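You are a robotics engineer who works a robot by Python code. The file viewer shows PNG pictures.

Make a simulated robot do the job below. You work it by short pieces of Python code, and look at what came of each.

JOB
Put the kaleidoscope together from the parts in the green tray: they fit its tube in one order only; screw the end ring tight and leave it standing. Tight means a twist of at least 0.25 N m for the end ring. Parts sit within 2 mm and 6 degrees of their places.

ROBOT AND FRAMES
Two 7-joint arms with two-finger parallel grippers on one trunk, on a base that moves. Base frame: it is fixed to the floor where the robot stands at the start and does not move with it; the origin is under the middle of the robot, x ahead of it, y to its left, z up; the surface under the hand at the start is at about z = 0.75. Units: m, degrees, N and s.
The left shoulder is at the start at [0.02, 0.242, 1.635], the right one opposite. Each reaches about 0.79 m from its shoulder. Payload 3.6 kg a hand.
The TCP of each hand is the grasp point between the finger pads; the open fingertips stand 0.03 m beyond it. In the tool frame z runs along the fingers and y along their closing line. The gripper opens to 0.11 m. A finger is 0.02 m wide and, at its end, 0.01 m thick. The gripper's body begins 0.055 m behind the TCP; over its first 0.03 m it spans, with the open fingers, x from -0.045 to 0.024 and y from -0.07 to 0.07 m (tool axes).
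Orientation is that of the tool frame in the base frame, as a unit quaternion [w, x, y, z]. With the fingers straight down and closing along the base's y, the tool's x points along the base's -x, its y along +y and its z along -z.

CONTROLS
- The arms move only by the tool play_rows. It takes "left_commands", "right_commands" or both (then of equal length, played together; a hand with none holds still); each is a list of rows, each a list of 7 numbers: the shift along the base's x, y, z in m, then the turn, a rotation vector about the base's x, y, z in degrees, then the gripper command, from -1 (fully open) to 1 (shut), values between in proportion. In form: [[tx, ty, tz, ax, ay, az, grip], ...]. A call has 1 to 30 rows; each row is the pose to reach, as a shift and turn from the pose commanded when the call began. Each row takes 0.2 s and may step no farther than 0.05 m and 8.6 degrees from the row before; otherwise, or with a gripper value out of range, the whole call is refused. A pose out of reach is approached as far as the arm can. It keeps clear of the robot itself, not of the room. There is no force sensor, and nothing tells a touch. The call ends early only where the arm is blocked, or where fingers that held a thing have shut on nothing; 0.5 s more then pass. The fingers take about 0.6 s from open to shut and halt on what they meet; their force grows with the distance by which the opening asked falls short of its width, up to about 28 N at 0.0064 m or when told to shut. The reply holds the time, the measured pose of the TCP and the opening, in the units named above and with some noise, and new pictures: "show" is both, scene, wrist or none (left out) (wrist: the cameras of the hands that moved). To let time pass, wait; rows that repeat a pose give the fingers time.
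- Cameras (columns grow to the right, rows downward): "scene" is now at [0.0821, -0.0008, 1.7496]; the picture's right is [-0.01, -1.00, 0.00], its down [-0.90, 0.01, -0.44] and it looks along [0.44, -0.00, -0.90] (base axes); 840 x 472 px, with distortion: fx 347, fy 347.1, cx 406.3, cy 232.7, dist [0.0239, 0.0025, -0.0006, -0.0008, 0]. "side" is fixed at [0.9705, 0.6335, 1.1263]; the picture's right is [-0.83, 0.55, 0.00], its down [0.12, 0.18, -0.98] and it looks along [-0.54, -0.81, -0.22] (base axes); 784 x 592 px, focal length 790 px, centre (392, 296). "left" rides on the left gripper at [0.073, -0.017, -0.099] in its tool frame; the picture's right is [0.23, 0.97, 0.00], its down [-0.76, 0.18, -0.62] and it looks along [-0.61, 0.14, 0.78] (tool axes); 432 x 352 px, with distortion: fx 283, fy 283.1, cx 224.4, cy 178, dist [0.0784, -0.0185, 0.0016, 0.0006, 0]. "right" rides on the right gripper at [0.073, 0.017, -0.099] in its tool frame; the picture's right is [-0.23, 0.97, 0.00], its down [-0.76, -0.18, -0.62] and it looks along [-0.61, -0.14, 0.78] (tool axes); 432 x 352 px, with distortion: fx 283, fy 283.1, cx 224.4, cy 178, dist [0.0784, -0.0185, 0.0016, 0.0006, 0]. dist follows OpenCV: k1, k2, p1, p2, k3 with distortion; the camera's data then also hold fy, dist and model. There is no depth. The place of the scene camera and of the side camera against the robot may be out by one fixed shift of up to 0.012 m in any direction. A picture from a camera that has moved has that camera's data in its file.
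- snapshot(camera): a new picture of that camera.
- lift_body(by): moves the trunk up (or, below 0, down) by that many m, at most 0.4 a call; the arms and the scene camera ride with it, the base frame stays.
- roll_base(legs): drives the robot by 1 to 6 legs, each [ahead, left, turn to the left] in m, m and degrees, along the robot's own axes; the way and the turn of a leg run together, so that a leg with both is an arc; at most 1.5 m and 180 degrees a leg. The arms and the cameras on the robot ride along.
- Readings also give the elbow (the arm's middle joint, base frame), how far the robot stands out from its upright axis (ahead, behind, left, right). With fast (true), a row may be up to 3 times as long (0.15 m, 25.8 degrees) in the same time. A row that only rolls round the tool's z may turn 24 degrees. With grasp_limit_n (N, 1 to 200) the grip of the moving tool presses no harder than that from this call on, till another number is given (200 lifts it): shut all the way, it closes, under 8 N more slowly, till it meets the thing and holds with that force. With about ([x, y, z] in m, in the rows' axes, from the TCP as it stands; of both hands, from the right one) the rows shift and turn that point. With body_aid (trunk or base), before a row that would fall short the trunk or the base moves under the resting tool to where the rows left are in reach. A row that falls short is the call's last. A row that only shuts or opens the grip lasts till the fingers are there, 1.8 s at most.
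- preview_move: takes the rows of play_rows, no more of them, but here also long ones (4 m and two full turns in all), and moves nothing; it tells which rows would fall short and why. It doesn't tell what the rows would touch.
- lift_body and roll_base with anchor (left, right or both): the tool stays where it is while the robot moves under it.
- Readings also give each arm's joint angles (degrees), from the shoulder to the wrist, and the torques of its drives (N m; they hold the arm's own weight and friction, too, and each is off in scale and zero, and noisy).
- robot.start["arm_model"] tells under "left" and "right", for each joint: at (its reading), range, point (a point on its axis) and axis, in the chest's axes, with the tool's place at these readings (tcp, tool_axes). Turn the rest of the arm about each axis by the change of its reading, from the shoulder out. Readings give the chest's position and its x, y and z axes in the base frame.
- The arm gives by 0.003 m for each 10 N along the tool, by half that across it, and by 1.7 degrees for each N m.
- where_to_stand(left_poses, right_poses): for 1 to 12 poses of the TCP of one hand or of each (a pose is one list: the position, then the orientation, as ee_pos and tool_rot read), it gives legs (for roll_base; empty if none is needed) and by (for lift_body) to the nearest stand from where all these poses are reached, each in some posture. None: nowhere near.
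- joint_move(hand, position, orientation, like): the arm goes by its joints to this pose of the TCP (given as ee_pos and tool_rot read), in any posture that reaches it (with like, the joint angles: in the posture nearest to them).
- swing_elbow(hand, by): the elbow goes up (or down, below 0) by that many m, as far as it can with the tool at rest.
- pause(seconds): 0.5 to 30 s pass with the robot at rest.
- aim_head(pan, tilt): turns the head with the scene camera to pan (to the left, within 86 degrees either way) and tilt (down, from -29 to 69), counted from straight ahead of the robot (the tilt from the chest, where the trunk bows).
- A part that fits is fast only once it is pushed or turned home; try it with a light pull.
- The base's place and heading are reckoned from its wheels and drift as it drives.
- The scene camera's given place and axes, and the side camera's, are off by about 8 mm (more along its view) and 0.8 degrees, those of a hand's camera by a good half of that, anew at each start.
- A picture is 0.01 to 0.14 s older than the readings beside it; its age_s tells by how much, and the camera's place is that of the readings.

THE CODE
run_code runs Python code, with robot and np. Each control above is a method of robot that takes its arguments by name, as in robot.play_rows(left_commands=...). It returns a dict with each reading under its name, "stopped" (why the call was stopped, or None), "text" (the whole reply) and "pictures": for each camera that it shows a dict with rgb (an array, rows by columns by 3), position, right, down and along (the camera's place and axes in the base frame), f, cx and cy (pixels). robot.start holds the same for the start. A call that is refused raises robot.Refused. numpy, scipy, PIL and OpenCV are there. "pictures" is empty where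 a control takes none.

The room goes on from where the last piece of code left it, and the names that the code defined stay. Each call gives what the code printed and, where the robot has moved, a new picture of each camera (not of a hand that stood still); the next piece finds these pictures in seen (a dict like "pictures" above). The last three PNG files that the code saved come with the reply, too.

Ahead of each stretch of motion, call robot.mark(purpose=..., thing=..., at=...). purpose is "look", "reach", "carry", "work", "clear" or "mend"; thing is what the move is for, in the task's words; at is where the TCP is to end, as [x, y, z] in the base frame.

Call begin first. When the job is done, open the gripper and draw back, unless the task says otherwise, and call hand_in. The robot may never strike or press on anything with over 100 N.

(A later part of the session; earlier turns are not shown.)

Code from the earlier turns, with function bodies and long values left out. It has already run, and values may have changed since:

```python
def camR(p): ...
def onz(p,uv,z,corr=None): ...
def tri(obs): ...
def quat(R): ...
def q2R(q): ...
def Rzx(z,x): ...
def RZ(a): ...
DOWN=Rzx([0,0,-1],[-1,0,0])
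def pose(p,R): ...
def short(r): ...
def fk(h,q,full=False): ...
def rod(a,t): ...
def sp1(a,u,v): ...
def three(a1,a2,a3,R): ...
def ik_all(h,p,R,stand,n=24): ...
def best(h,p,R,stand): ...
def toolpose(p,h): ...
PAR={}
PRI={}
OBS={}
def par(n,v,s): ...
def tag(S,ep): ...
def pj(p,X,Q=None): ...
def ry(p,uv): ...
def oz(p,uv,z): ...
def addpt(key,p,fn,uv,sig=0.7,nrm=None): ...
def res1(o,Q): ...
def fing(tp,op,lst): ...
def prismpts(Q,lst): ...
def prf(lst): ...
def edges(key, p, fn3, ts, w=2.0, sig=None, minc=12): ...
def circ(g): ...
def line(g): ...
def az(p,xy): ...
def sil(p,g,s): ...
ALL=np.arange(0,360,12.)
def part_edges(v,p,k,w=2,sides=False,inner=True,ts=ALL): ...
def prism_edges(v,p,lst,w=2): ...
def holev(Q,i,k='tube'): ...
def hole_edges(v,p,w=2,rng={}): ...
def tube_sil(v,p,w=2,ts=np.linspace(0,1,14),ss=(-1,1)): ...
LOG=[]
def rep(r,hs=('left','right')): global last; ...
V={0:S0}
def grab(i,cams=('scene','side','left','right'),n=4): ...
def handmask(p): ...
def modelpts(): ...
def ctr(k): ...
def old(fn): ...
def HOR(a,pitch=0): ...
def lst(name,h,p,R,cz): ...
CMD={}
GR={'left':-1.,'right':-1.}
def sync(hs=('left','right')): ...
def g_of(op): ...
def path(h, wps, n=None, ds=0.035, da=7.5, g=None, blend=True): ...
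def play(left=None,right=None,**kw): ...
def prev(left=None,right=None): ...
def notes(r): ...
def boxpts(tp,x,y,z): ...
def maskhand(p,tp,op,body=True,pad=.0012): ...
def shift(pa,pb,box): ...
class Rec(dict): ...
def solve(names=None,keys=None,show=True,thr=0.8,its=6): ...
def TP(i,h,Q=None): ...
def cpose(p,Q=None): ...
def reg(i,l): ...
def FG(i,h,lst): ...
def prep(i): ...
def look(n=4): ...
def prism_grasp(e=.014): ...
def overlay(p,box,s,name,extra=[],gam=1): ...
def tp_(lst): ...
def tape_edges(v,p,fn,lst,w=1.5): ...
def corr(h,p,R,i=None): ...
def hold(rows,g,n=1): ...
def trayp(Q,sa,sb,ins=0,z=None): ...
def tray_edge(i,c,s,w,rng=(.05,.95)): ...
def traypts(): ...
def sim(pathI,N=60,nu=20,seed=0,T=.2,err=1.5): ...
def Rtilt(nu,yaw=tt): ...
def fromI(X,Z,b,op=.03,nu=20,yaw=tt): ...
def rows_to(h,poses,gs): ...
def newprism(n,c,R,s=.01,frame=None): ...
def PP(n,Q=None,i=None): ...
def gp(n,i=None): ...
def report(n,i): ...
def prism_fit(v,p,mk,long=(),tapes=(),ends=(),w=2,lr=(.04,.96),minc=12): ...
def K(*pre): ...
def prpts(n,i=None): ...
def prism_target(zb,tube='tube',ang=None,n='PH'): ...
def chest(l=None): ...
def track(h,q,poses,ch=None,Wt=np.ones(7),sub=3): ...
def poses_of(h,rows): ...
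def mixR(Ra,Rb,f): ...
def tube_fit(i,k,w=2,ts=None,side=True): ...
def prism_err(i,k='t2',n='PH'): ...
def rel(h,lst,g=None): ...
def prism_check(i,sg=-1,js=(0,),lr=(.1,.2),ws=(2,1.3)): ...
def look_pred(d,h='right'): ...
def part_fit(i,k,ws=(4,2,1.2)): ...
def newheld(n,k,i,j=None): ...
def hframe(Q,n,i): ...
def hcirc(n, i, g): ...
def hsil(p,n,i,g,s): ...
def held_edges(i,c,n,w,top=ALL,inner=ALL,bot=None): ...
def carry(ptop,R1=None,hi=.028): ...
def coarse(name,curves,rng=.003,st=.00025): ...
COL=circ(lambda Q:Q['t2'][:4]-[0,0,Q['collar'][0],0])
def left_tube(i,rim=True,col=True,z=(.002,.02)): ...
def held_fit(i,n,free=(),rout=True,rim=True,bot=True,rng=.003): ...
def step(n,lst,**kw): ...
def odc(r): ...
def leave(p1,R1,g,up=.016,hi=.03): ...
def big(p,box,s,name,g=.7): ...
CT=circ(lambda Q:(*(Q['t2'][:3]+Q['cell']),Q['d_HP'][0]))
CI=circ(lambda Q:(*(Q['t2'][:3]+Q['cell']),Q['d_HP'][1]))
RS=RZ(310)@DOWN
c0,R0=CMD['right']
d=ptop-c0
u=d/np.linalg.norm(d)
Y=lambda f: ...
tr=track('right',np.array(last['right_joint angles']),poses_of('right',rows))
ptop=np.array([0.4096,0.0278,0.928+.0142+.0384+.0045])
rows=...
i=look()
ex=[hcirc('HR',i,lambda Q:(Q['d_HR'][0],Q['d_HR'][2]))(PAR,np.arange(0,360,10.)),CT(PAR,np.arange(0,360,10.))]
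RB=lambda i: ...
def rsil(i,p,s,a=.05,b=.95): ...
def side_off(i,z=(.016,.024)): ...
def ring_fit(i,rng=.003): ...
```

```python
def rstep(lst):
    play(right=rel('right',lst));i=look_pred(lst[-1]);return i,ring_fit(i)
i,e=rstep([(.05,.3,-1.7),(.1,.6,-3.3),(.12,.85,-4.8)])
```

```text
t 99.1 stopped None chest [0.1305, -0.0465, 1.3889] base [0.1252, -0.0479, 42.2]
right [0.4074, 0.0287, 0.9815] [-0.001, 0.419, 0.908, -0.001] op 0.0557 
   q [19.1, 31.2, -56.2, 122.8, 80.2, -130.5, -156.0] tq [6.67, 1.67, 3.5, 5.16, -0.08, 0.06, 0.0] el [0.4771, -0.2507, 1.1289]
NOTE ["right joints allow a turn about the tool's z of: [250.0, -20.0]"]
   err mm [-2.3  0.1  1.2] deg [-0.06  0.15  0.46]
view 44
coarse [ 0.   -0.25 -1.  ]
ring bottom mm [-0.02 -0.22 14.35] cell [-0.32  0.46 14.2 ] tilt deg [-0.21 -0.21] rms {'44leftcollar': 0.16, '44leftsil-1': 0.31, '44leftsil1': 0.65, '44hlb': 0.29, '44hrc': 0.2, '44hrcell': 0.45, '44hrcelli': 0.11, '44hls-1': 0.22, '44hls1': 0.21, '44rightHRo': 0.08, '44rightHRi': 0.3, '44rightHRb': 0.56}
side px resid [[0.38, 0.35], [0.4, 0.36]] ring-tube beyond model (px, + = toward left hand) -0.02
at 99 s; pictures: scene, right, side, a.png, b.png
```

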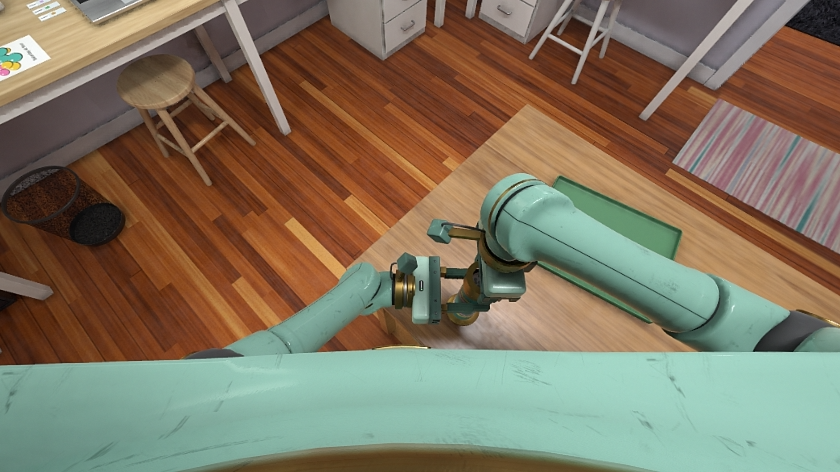

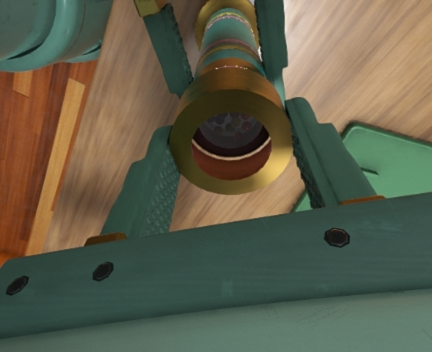

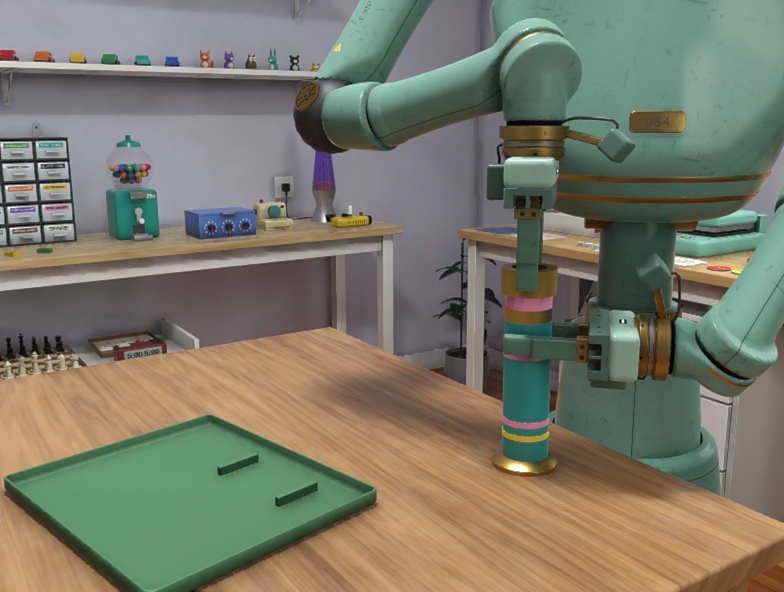

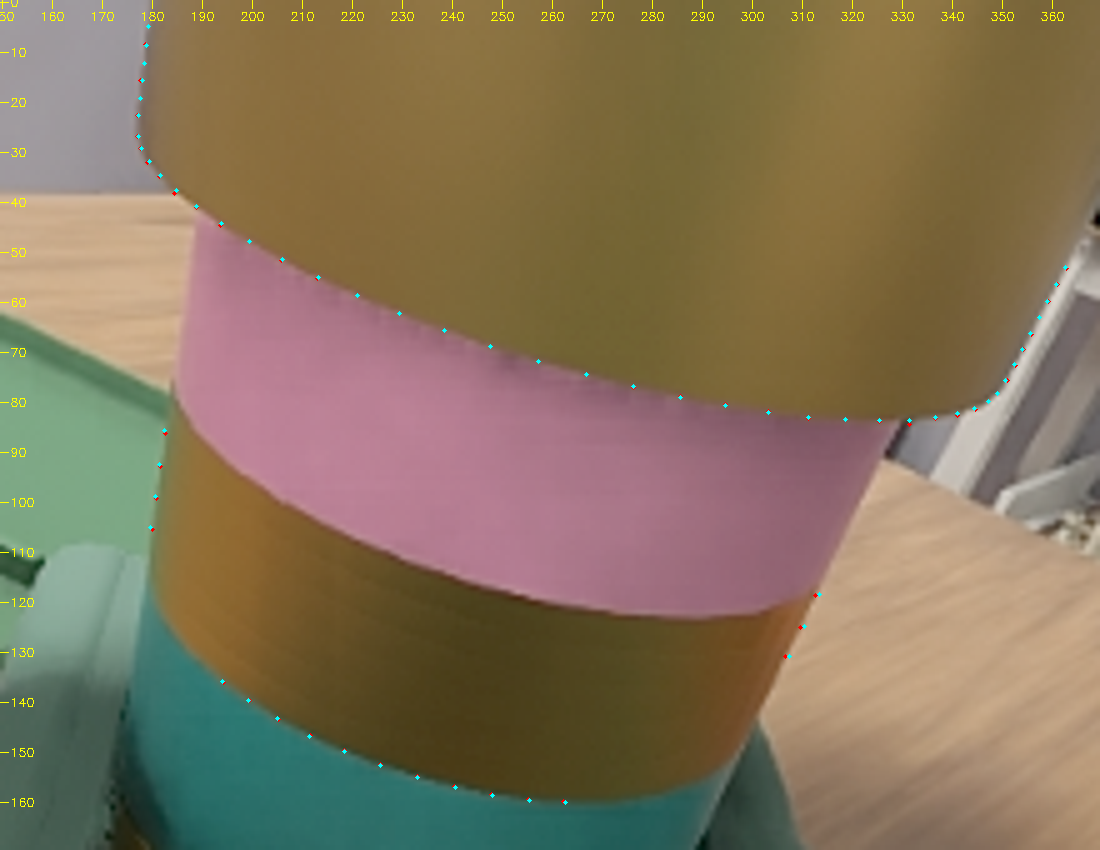

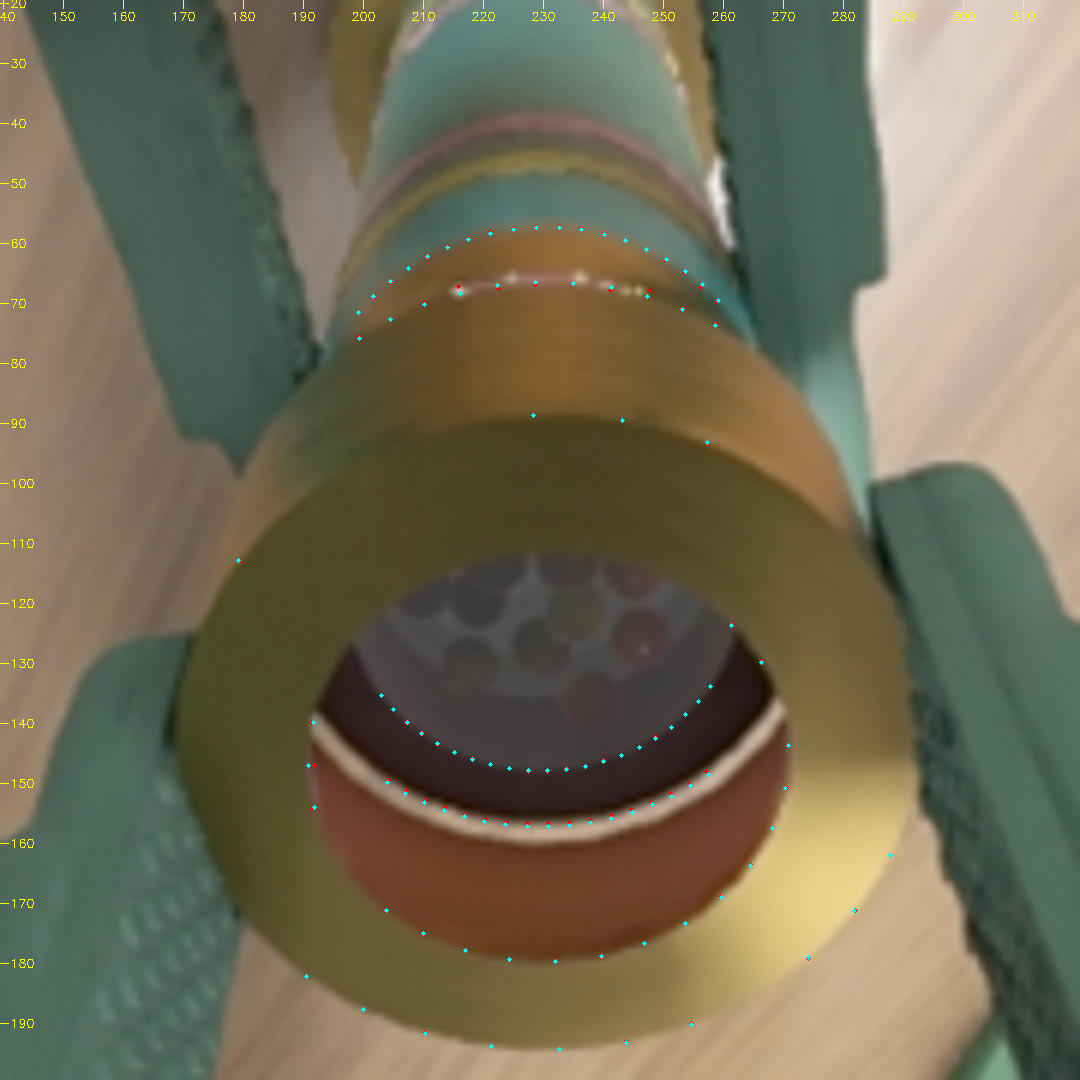

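```python
i,e=rstep([(-.15,.35,-.2),(-.2,.45,-1.0),(-.2,.45,-2.5)])
```

```text
t 100.0 stopped None chest [0.1305, -0.0466, 1.3889] base [0.1252, -0.0479, 42.2]
right [0.4092, 0.0287, 0.9792] [-0.001, 0.419, 0.908, 0.0] op 0.0557 
   q [19.0, 31.3, -56.2, 122.5, 79.6, -130.0, -156.7] tq [6.81, 0.64, 3.18, 5.05, -0.09, 0.08, 0.01] el [0.4771, -0.2507, 1.1289]
NOTE ["right joints allow a turn about the tool's z of: [240.0, -20.0]"]
   err mm [-0.3 -0.4  1.4] deg [0.05 0.1  0.46]
view 45
coarse [ 0.5  -0.25  0.5 ]
ring bottom mm [ 0.57 -0.17 12.15] cell [-0.32  0.46 14.2 ] tilt deg [-0.18 -0.05] rms {'45leftcollar': 0.11, '45leftsil-1': 0.31, '45leftsil1': 0.59, '45hlb': 0.19, '45hrc': 0.27, '45hrcelli': 0.14, '45hls-1': 0.19, '45hls1': 0.16, '45rightHRo': 0.09, '45rightHRi': 0.37, '45rightHRb': 0.57}
side px resid [[0.45, 0.28], [0.36, 0.16]] ring-tube beyond model (px, + = toward left hand) 0.1
at 100 s; pictures: scene, left, side, a.png, b.png
```

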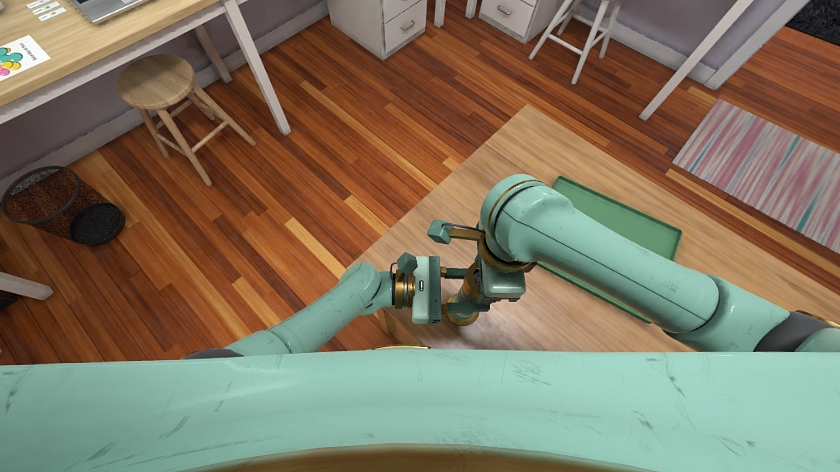

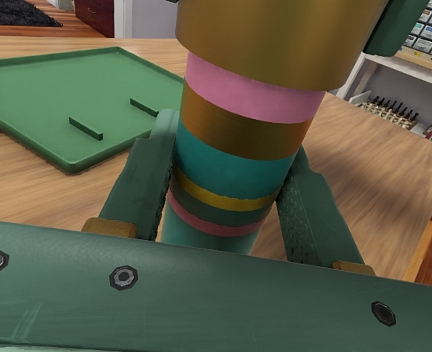

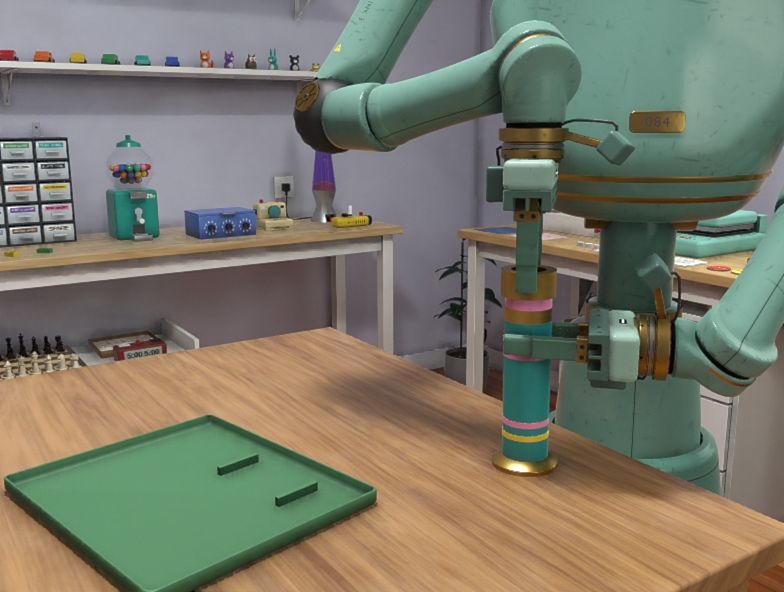

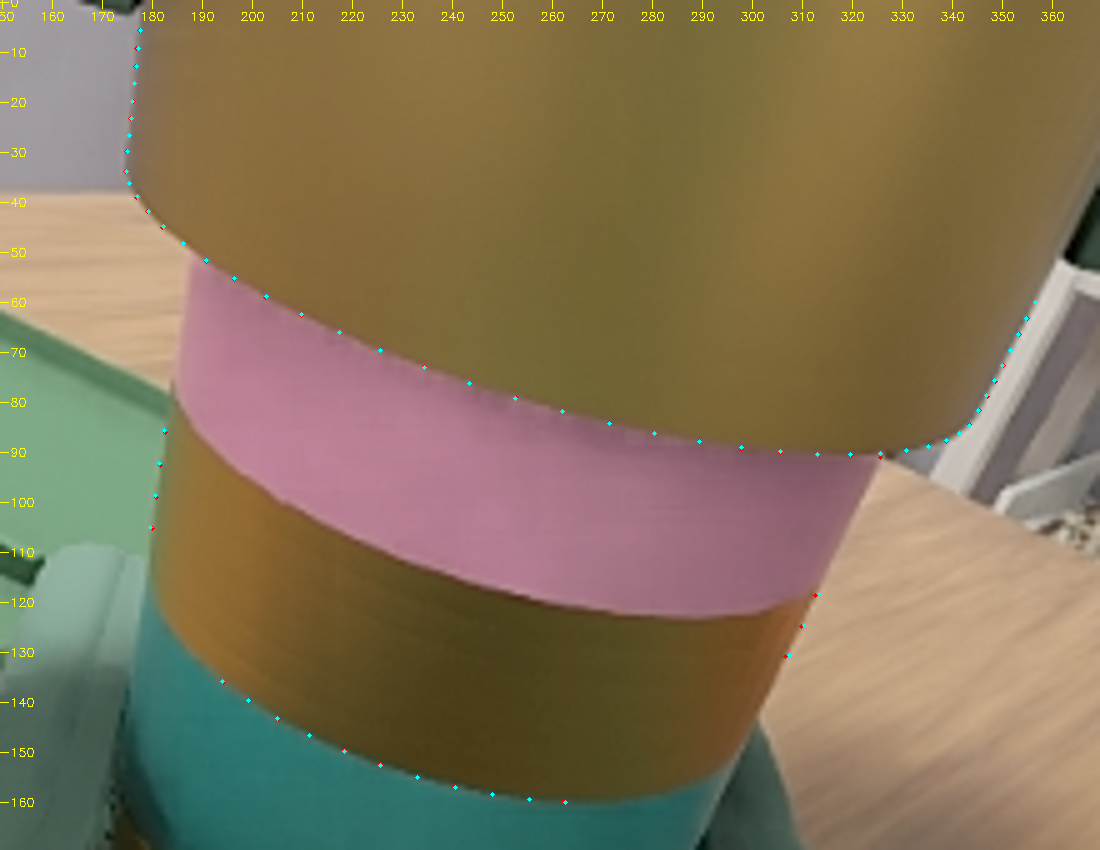

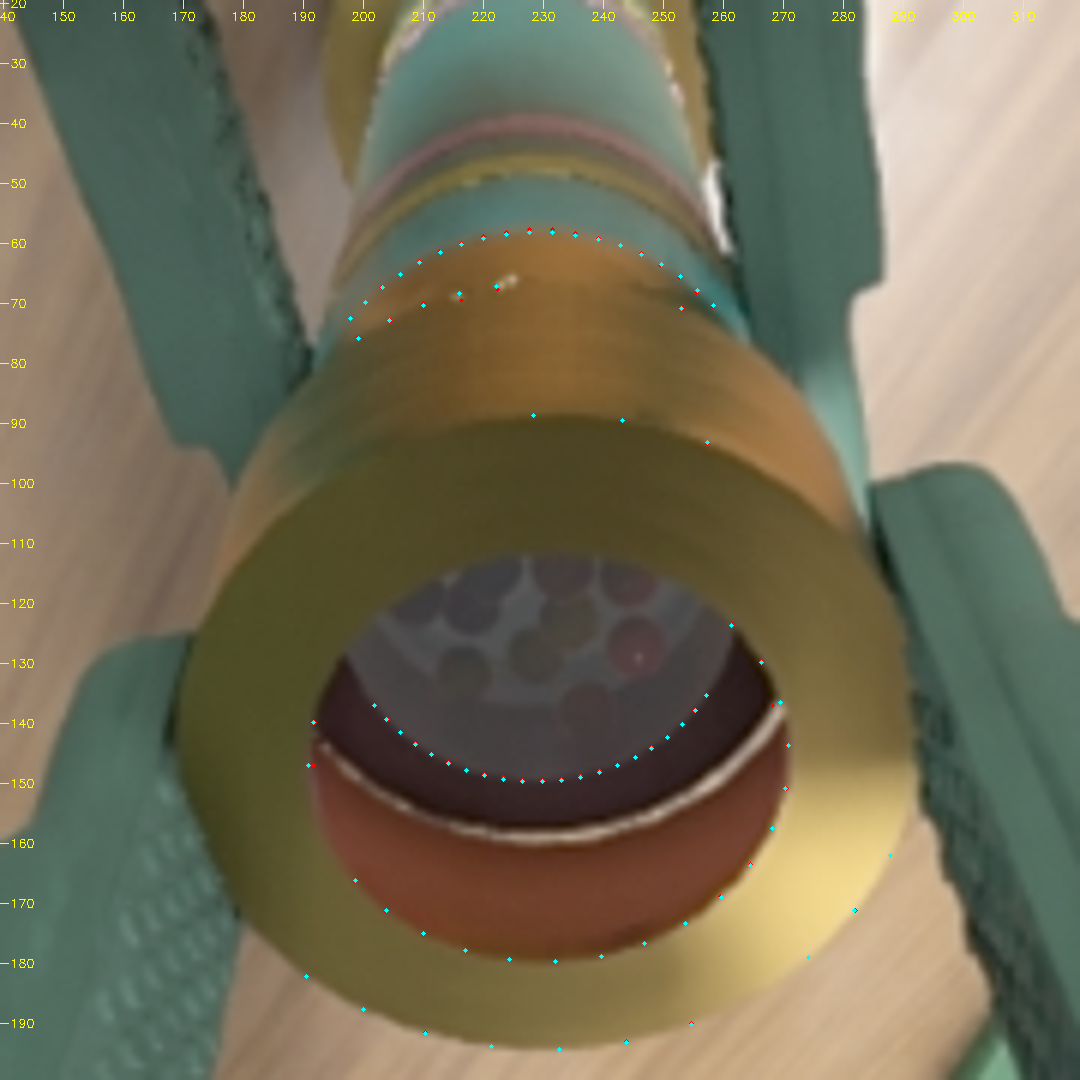

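```python
i,e=rstep([(-.3,.15,-2.5),(-.5,.25,-5.5),(-.6,.3,-8.5),(-.6,.3,-10.5)])
```

```text
t 101.0 stopped None chest [0.1305, -0.0467, 1.3889] base [0.1252, -0.0479, 42.2]
right [0.4079, 0.0296, 0.967] [-0.001, 0.419, 0.908, -0.001] op 0.0557 
   q [18.0, 30.8, -56.5, 120.7, 76.5, -127.1, -159.4] tq [7.01, 0.69, 3.06, 5.44, -0.09, -0.01, 0.04] el [0.4683, -0.2507, 1.1232]
NOTE ["right joints allow a turn about the tool's z of: [200.0, -10.0]"]
   err mm [-1.   0.2 -0.3] deg [-0.06  0.15  0.46]
view 46
coarse [-0.75  0.25 -1.  ]
ring bottom mm [-0.63  0.25  0.37] cell [-0.32  0.46 14.2 ] tilt deg [-0.27 -0.11] rms {'46leftcollar': 0.14, '46leftsil-1': 0.17, '46hlb': 0.25, '46hrcelli': 0.19, '46hls-1': 0.13, '46hls1': 0.08, '46rightHRo': 0.11, '46rightHRi': 0.29, '46rightHRb': 0.13}
side px resid [[0.75, -0.41], [0.38, 0.2]] ring-tube beyond model (px, + = toward left hand) -0.12
at 101 s; pictures: scene, right, left, side, a.png, b.png
```

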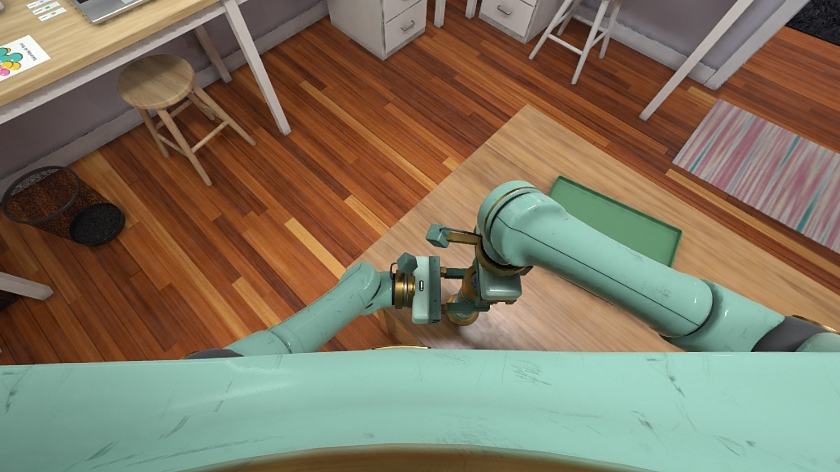

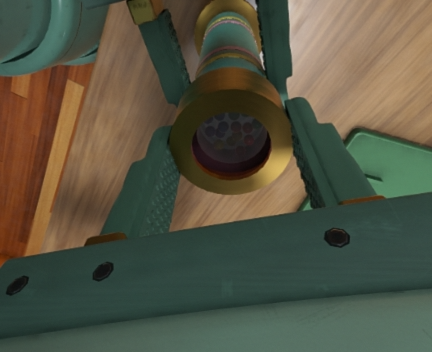

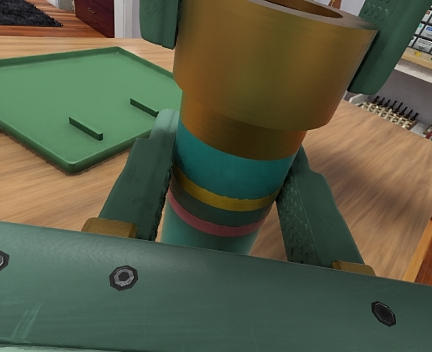

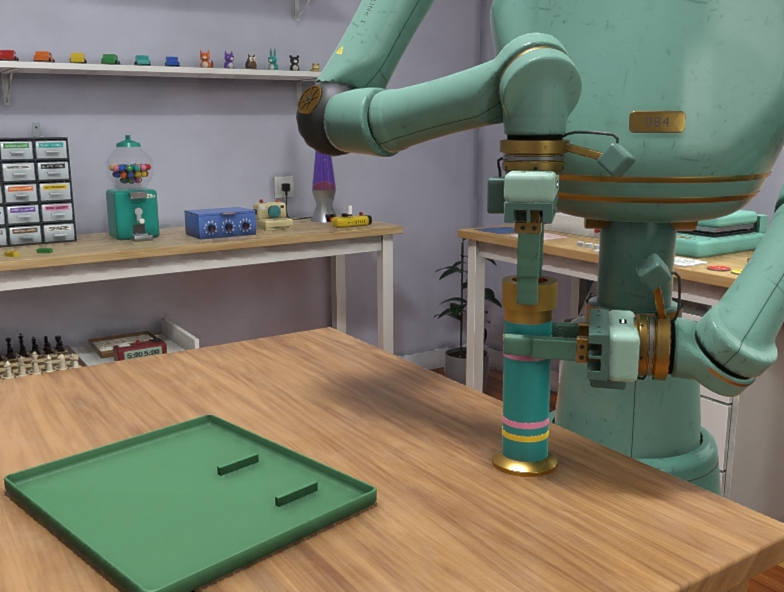

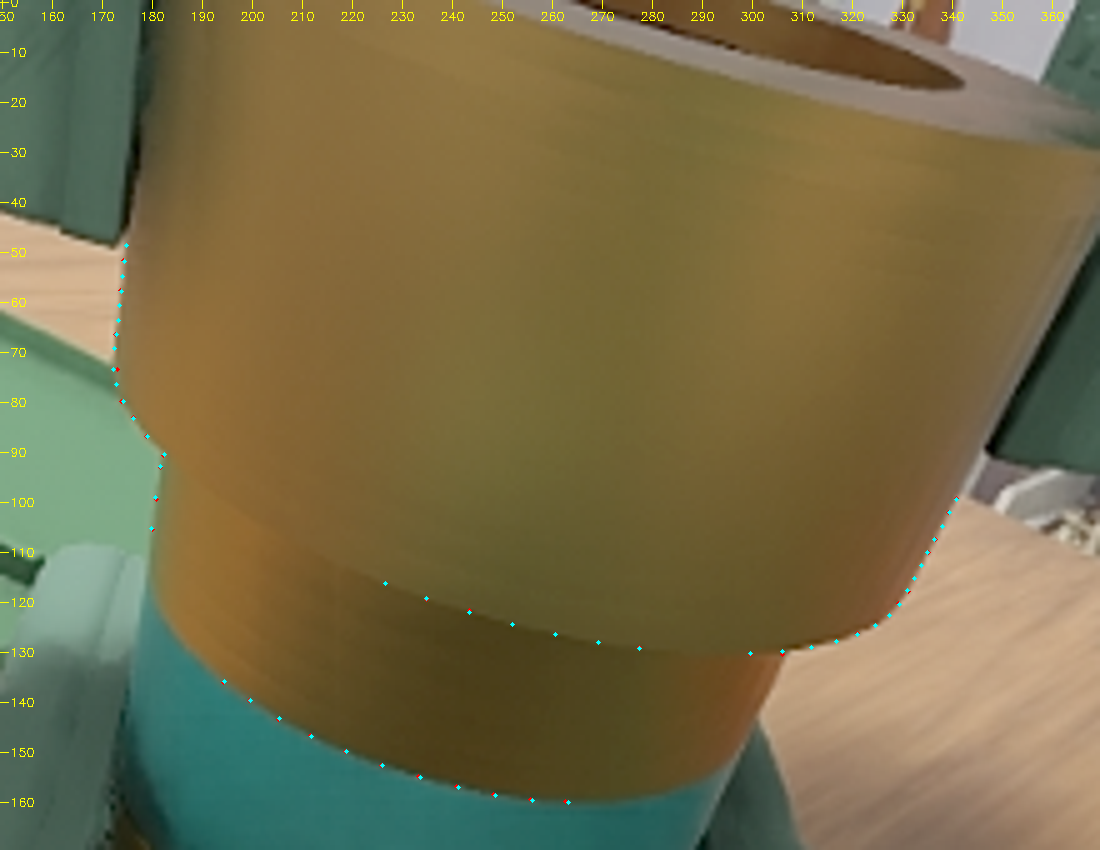

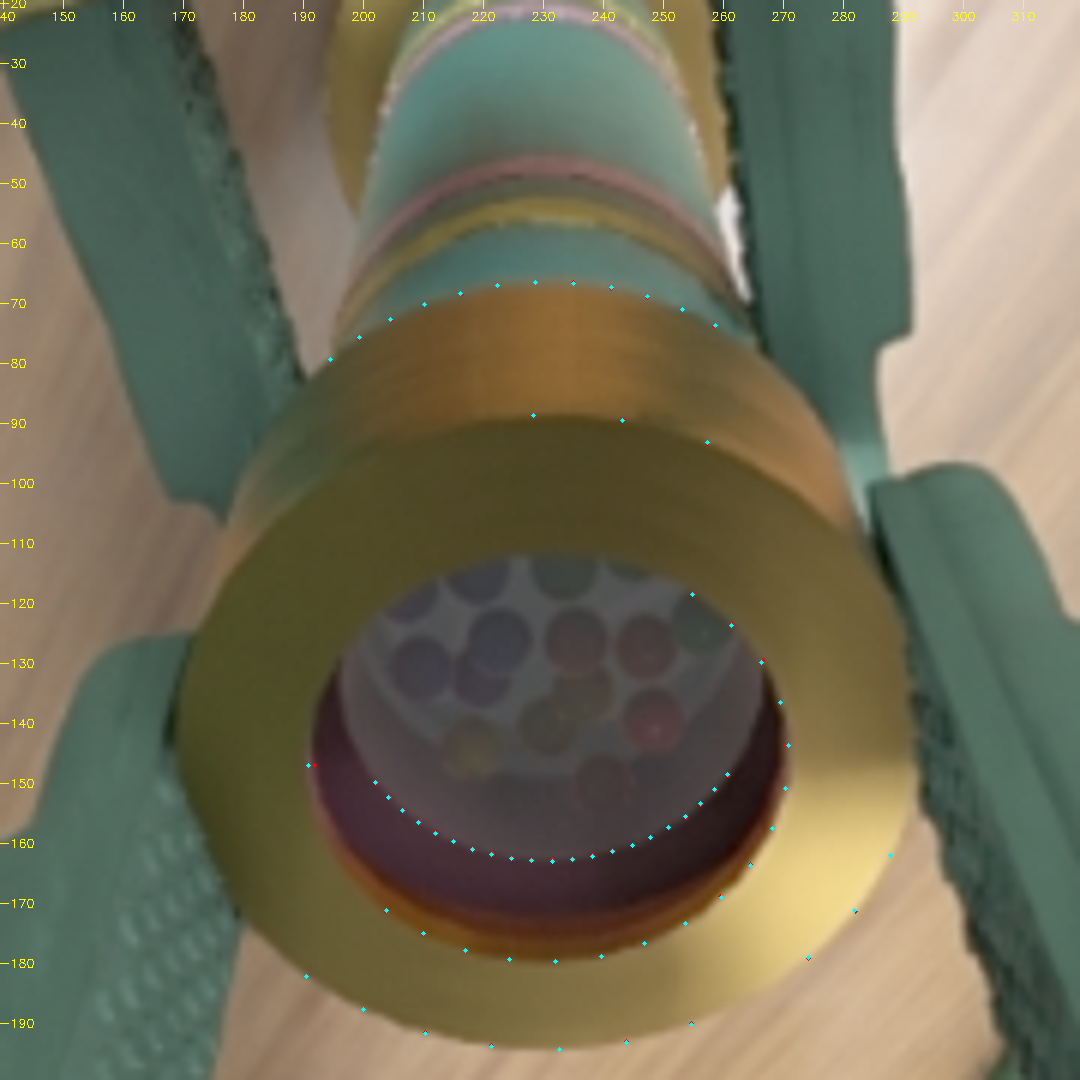

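```python
i,e=rstep([(.25,-.1,-.3),(.3,-.12,-1.5),(.3,-.12,-3.0)])
```

```text
t 101.9 stopped None chest [0.1305, -0.0466, 1.3889] base [0.1252, -0.0479, 42.2]
right [0.4087, 0.0292, 0.9648] [-0.001, 0.419, 0.908, -0.001] op 0.0557 
   q [17.8, 31.0, -56.4, 120.3, 75.7, -126.2, -160.3] tq [6.64, 0.99, 3.24, 5.33, -0.09, 0.08, -0.02] el [0.471, -0.2507, 1.1245]
NOTE ["right joints allow a turn about the tool's z of: [200.0, -10.0]"]
   err mm [-0.5 -0.1  0.5] deg [-0.06  0.15  0.46]
view 47
coarse [ 1.   -0.25  0.25]
ring bottom mm [ 0.82 -0.3  -2.51] cell [-0.32  0.46 14.2 ] tilt deg [-0.25 -0.1 ] rms {'47leftcollar': 0.12, '47leftsil-1': 0.28, '47hlb': 0.19, '47hrcelli': 0.21, '47hls-1': 0.22, '47hls1': 0.05, '47rightHRo': 0.13, '47rightHRi': 0.21, '47rightHRb': 0.11}
side px resid [[0.95, -0.62], [0.5, 0.24]] ring-tube beyond model (px, + = toward left hand) -0.21
at 102 s; pictures: scene, left, side, a.png, b.png
```

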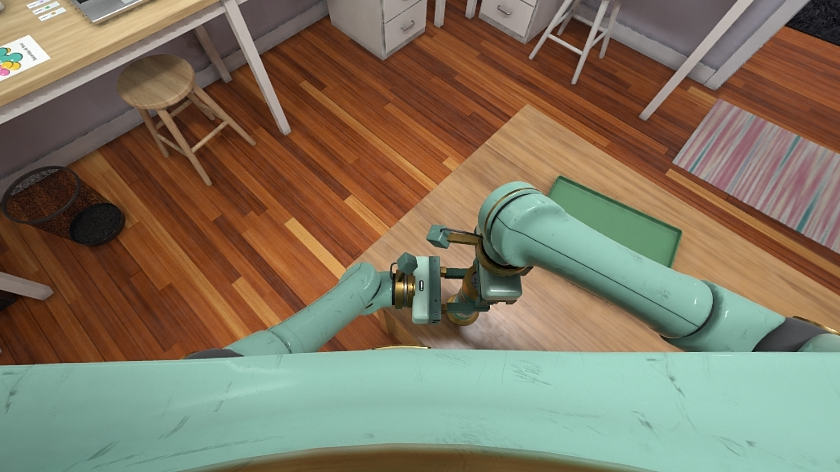

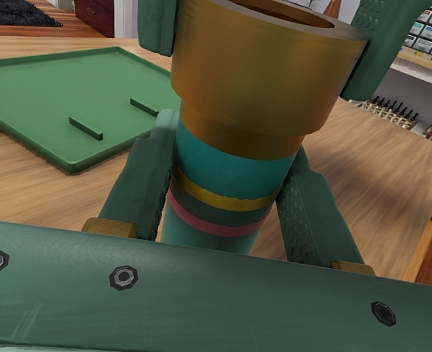

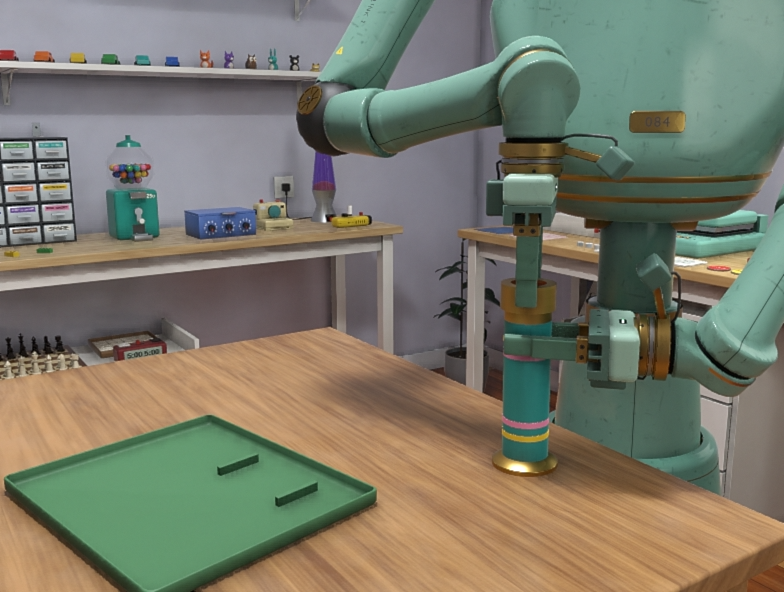

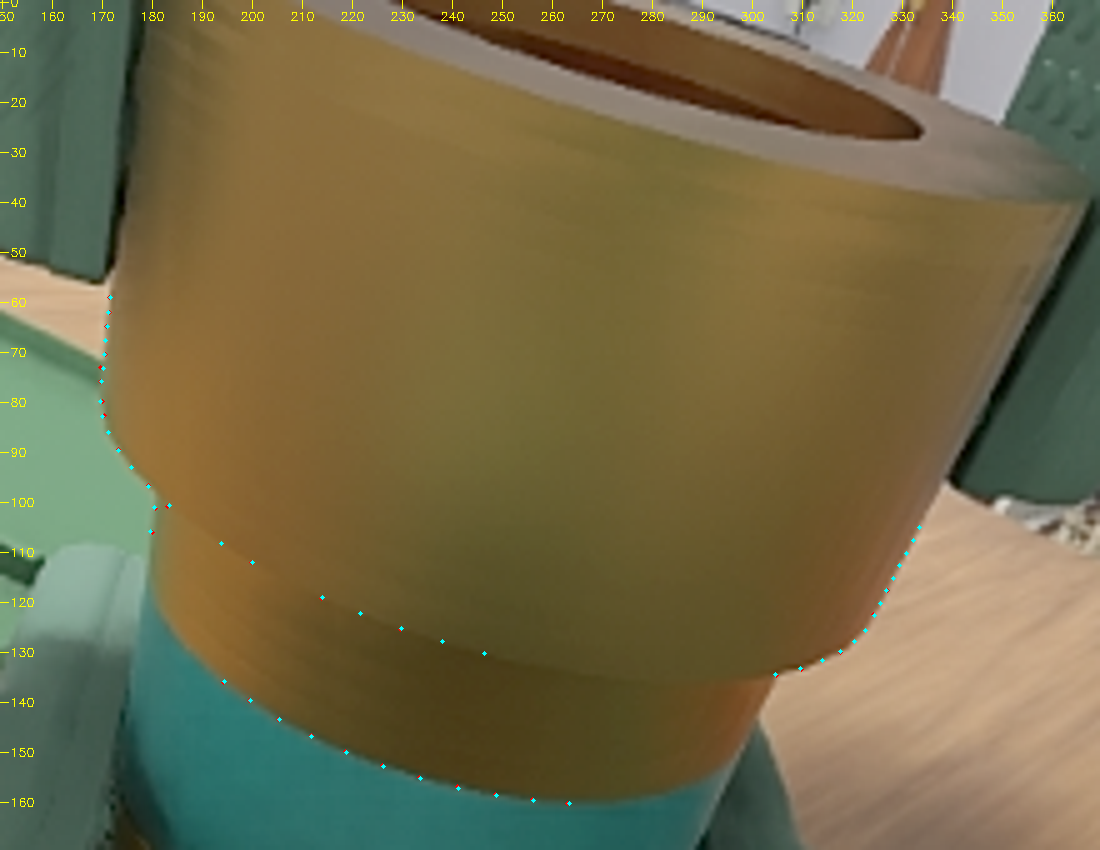

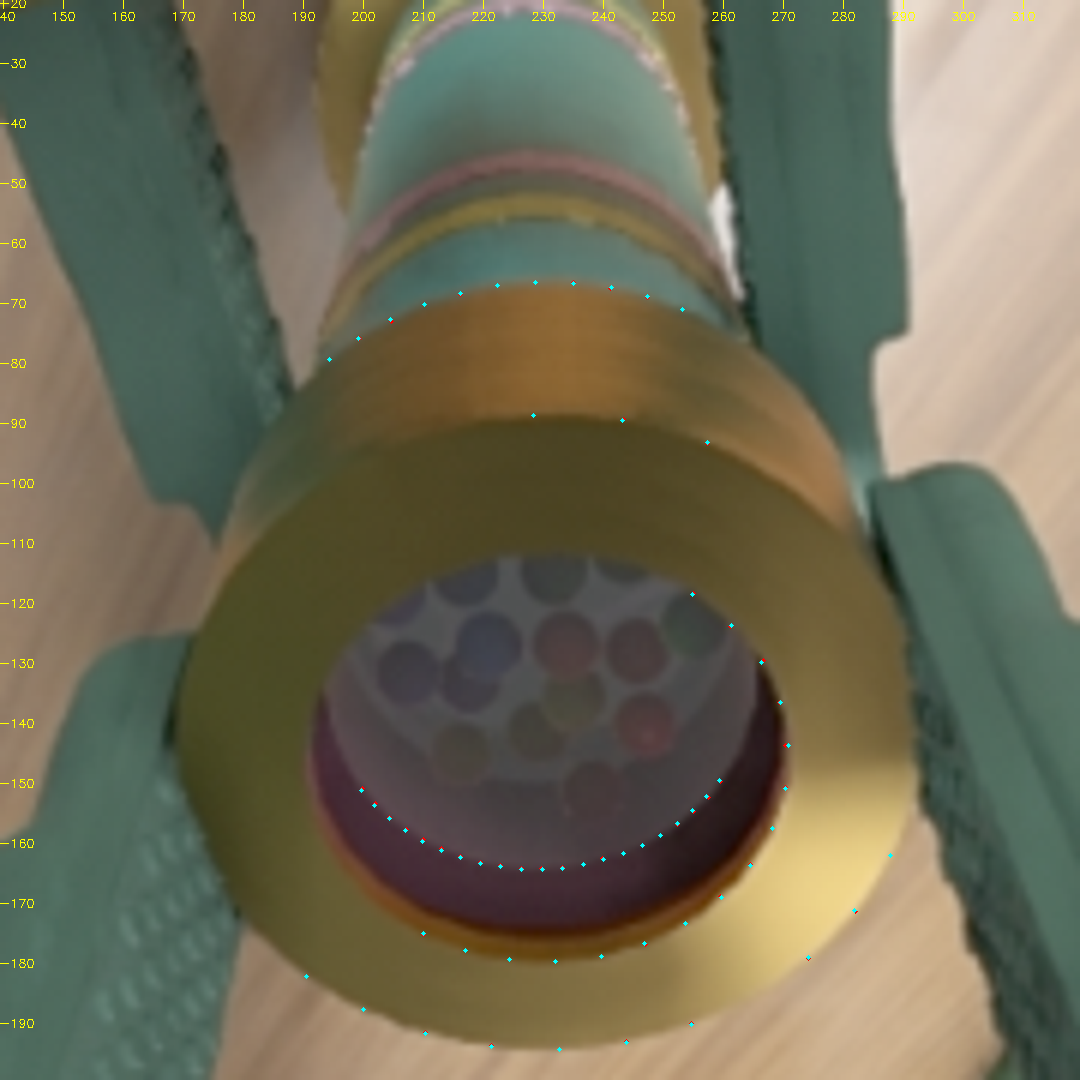

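```python
i,e=rstep([(-.05,.02,-1.0),(-.1,.04,-2.0),(-.15,.06,-3.0)])
```

```text
t 102.9 stopped None chest [0.1307, -0.0466, 1.3889] base [0.1252, -0.0479, 42.2]
right [0.4077, 0.0288, 0.9617] [-0.001, 0.42, 0.908, 0.0] op 0.0557 
   q [17.4, 30.9, -56.5, 119.7, 74.6, -125.1, -161.1] tq [7.13, 0.46, 3.27, 6.05, 0.21, -0.13, 0.09] el [0.4678, -0.2547, 1.1263]
NOTE ["right joints allow a turn about the tool's z of: [190.0, -10.0]"]
   err mm [-1.4 -0.5  0.4] deg [0.05 0.1  0.35]
view 48
coarse [-0.25 -0.5  -1.  ]
ring bottom mm [ 0.33 -0.45 -6.35] cell [-0.32  0.46 14.2 ] tilt deg [-0.23  0.01] rms {'48leftcollar': 0.08, '48hlb': 0.11, '48hrcelli': 0.09, '48hls-1': 0.33, '48hls1': 0.07, '48rightHRo': 0.2, '48rightHRi': 0.2, '48rightHRb': 0.27}
side px resid [[1.13, 0.04], [0.53, 0.51]] ring-tube beyond model (px, + = toward left hand) 0.07
at 103 s; pictures: scene, right, left, side, a.png, b.png
```

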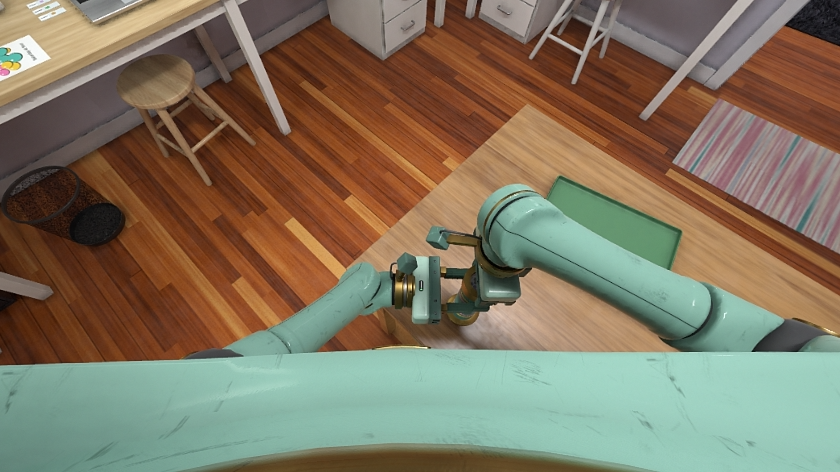

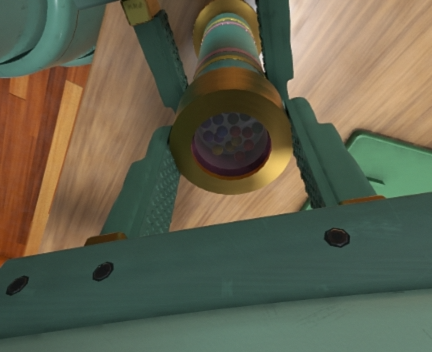

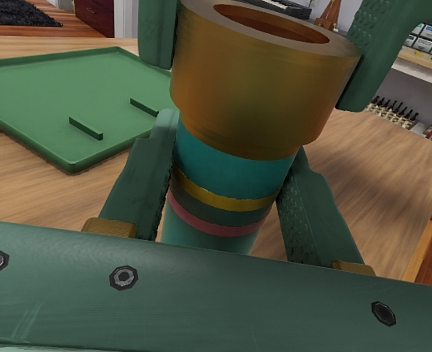

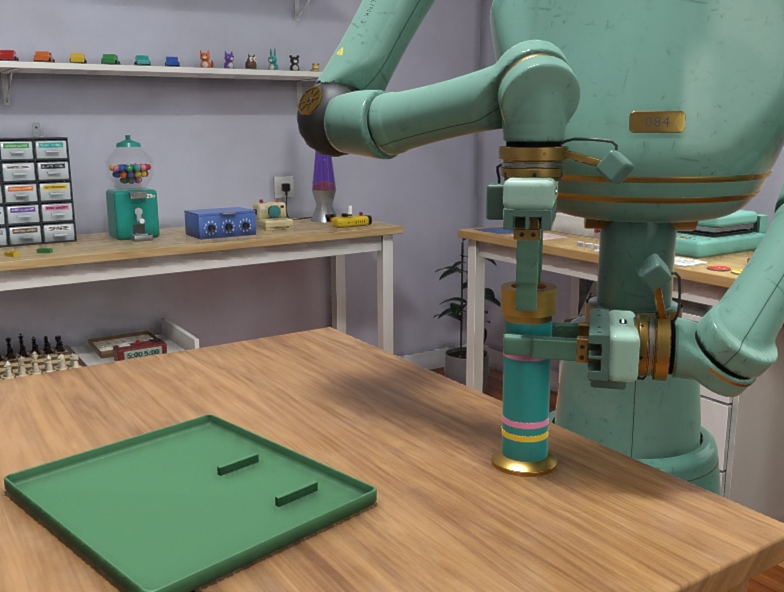

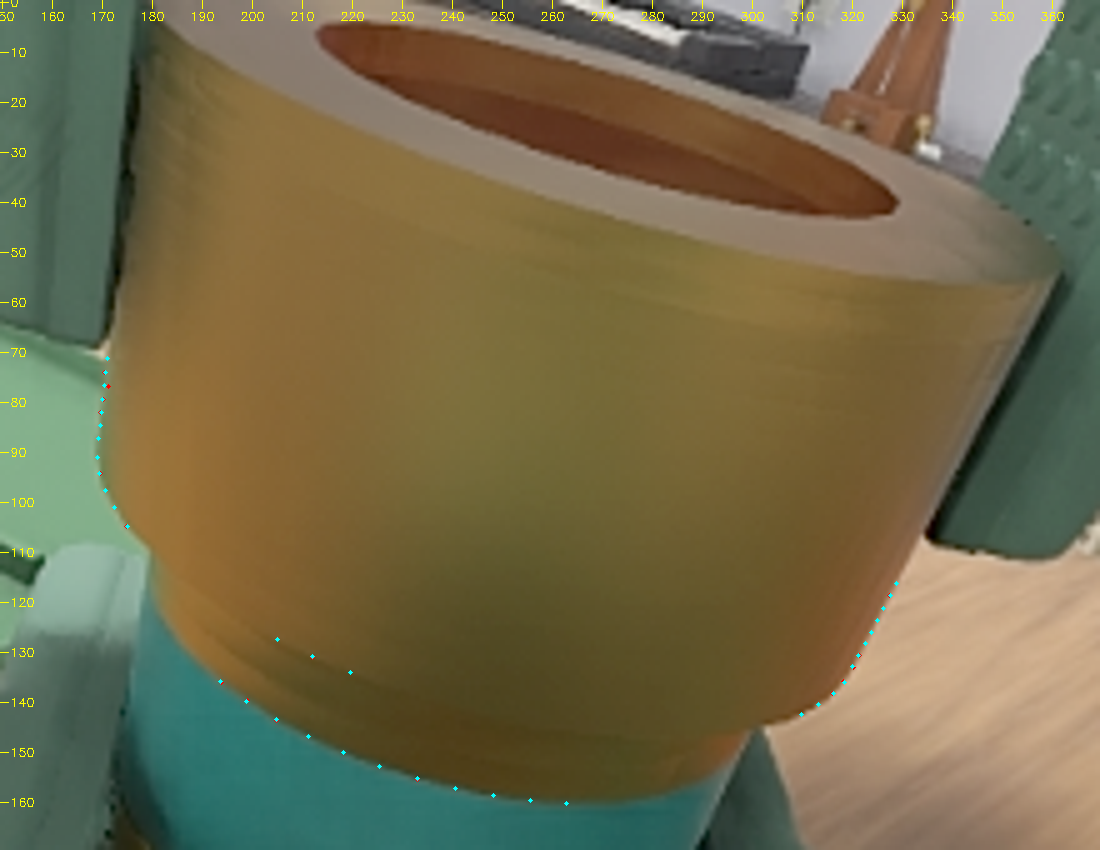

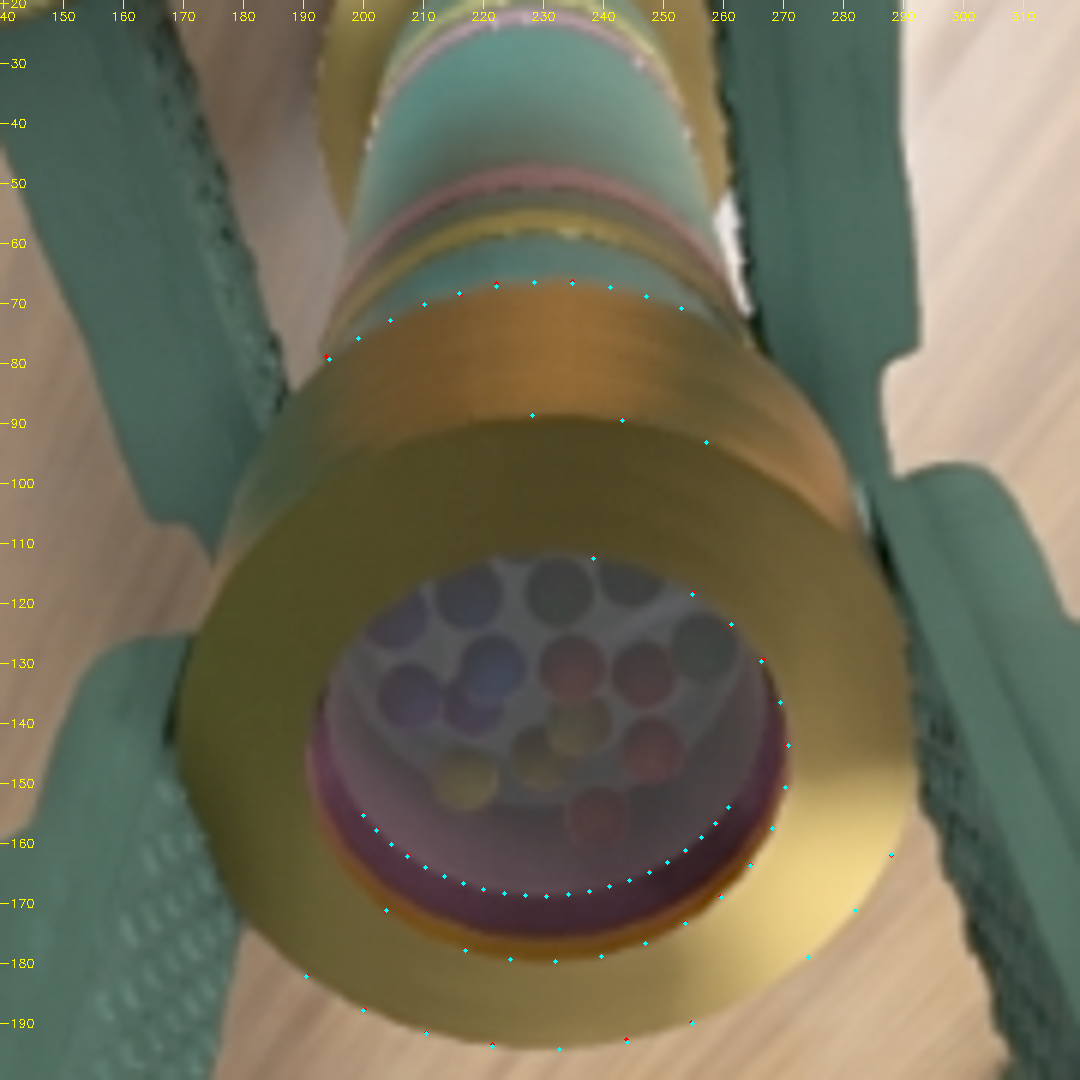

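```python
g=GR['right'];ax=CMD['right'][1][:,2];print(ax)
prev(right=[[0,0,-.001-.003*a/360,*(ax*a),g] for a in range(20,321,20)])
rows=[[0,0,-.001-.003*a/360,*(ax*a),g] for a in range(20,321,20)]
for (q,E) in track('right',np.array(last['right_joint angles']),poses_of('right',rows))[::3]: print(q.round(0),E.round(3))
print(last['text'])
for l in LOG[-8:]: print(l['t'],l['left_joint torques'],l['right_joint torques'])
```

```text
[ 0.  0. -1.]
every row is in reach
[  15.   29.  -54.  119.   74. -127. -142.] [ 0.459 -0.254  1.117]
[   8.   24.  -44.  119.   71. -134.  -87.] [ 0.417 -0.255  1.098]
[  -1.   13.  -32.  119.   65. -141.  -36.] [ 0.35  -0.246  1.08 ]
[  -9.   -3.  -20.  119.   48. -142.    4.] [ 0.266 -0.212  1.078]
[ -13.  -19.   -9.  119.   28. -133.   40.] [ 0.201 -0.165  1.098]
[ -15.  -34.    0.  119.    9. -121.   78.] [ 0.157 -0.112  1.133]
t: 102.9
left_ee_pos: [0.4028, 0.0349, 0.8931]
left_tool_rot: [0.299, 0.641, -0.297, 0.641]
left_opening: 0.0472
left_joint angles: [11.4, -4.1, -41.3, 43.4, 138.2, -72.2, 67.6]
left_joint torques: [7.81, -5.57, -0.27, 5.1, 0.69, -0.42, 0.18]
left_elbow: [0.066, 0.1671, 1.0903]
right_ee_pos: [0.4077, 0.0288, 0.9617]
right_tool_rot: [-0.001, 0.42, 0.908, 0.0]
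right_opening: 0.0557
right_joint angles: [17.4, 30.9, -56.5, 119.7, 74.6, -125.1, -161.1]
right_joint torques: [7.13, 0.46, 3.27, 6.05, 0.21, -0.13, 0.09]
right_elbow: [0.4678, -0.2547, 1.1263]
right joints allow a turn about the tool's z of: [190.0, -10.0]
trunk travel left (down, up): [-0.502, 0.261]
robot x, y, heading: [0.1252, -0.0479, 42.2]
stands out: [0.326, 0.327, 0.303, 0.454]
chest position: [0.1307, -0.0466, 1.3889]
chest axes: [[0.7401, 0.6719, -0.0274], [-0.6722, 0.7404, 0.0002], [0.0204, 0.0183, 0.9996]]
head pan, tilt: [-0.6, 64.0]
91.6 [5.37, -3.9, -1.0, 6.17, 0.42, -0.34, 0.2] [9.22, 10.5, 2.83, 3.52, -0.08, 0.04, 0.06]
93.1 [6.81, -4.34, -0.73, 5.4, 0.36, -0.24, 0.22] [9.3, 11.16, 2.66, 3.81, 0.02, -0.08, 0.07]
98.0 [7.55, -5.48, -0.8, 5.46, 0.53, -0.37, 0.21] [6.68, 1.58, 3.53, 5.47, -0.07, 0.07, -0.01]
99.1 [7.5, -5.62, -0.51, 5.29, 0.56, -0.4, 0.19] [6.67, 1.67, 3.5, 5.16, -0.08, 0.06, 0.0]
100.0 [7.25, -4.49, -0.94, 5.85, 0.51, -0.29, 0.11] [6.81, 0.64, 3.18, 5.05, -0.09, 0.08, 0.01]
101.0 [7.51, -5.86, -0.71, 5.13, 0.53, -0.35, 0.16] [7.01, 0.69, 3.06, 5.44, -0.09, -0.01, 0.04]
101.9 [7.08, -4.66, -0.63, 5.68, 0.48, -0.32, 0.16] [6.64, 0.99, 3.24, 5.33, -0.09, 0.08, -0.02]
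102.9 [7.81, -5.57, -0.27, 5.1, 0.69, -0.42, 0.18] [7.13, 0.46, 3.27, 6.05, 0.21, -0.13, 0.09]
at 103 s; pictures: scene, side
```

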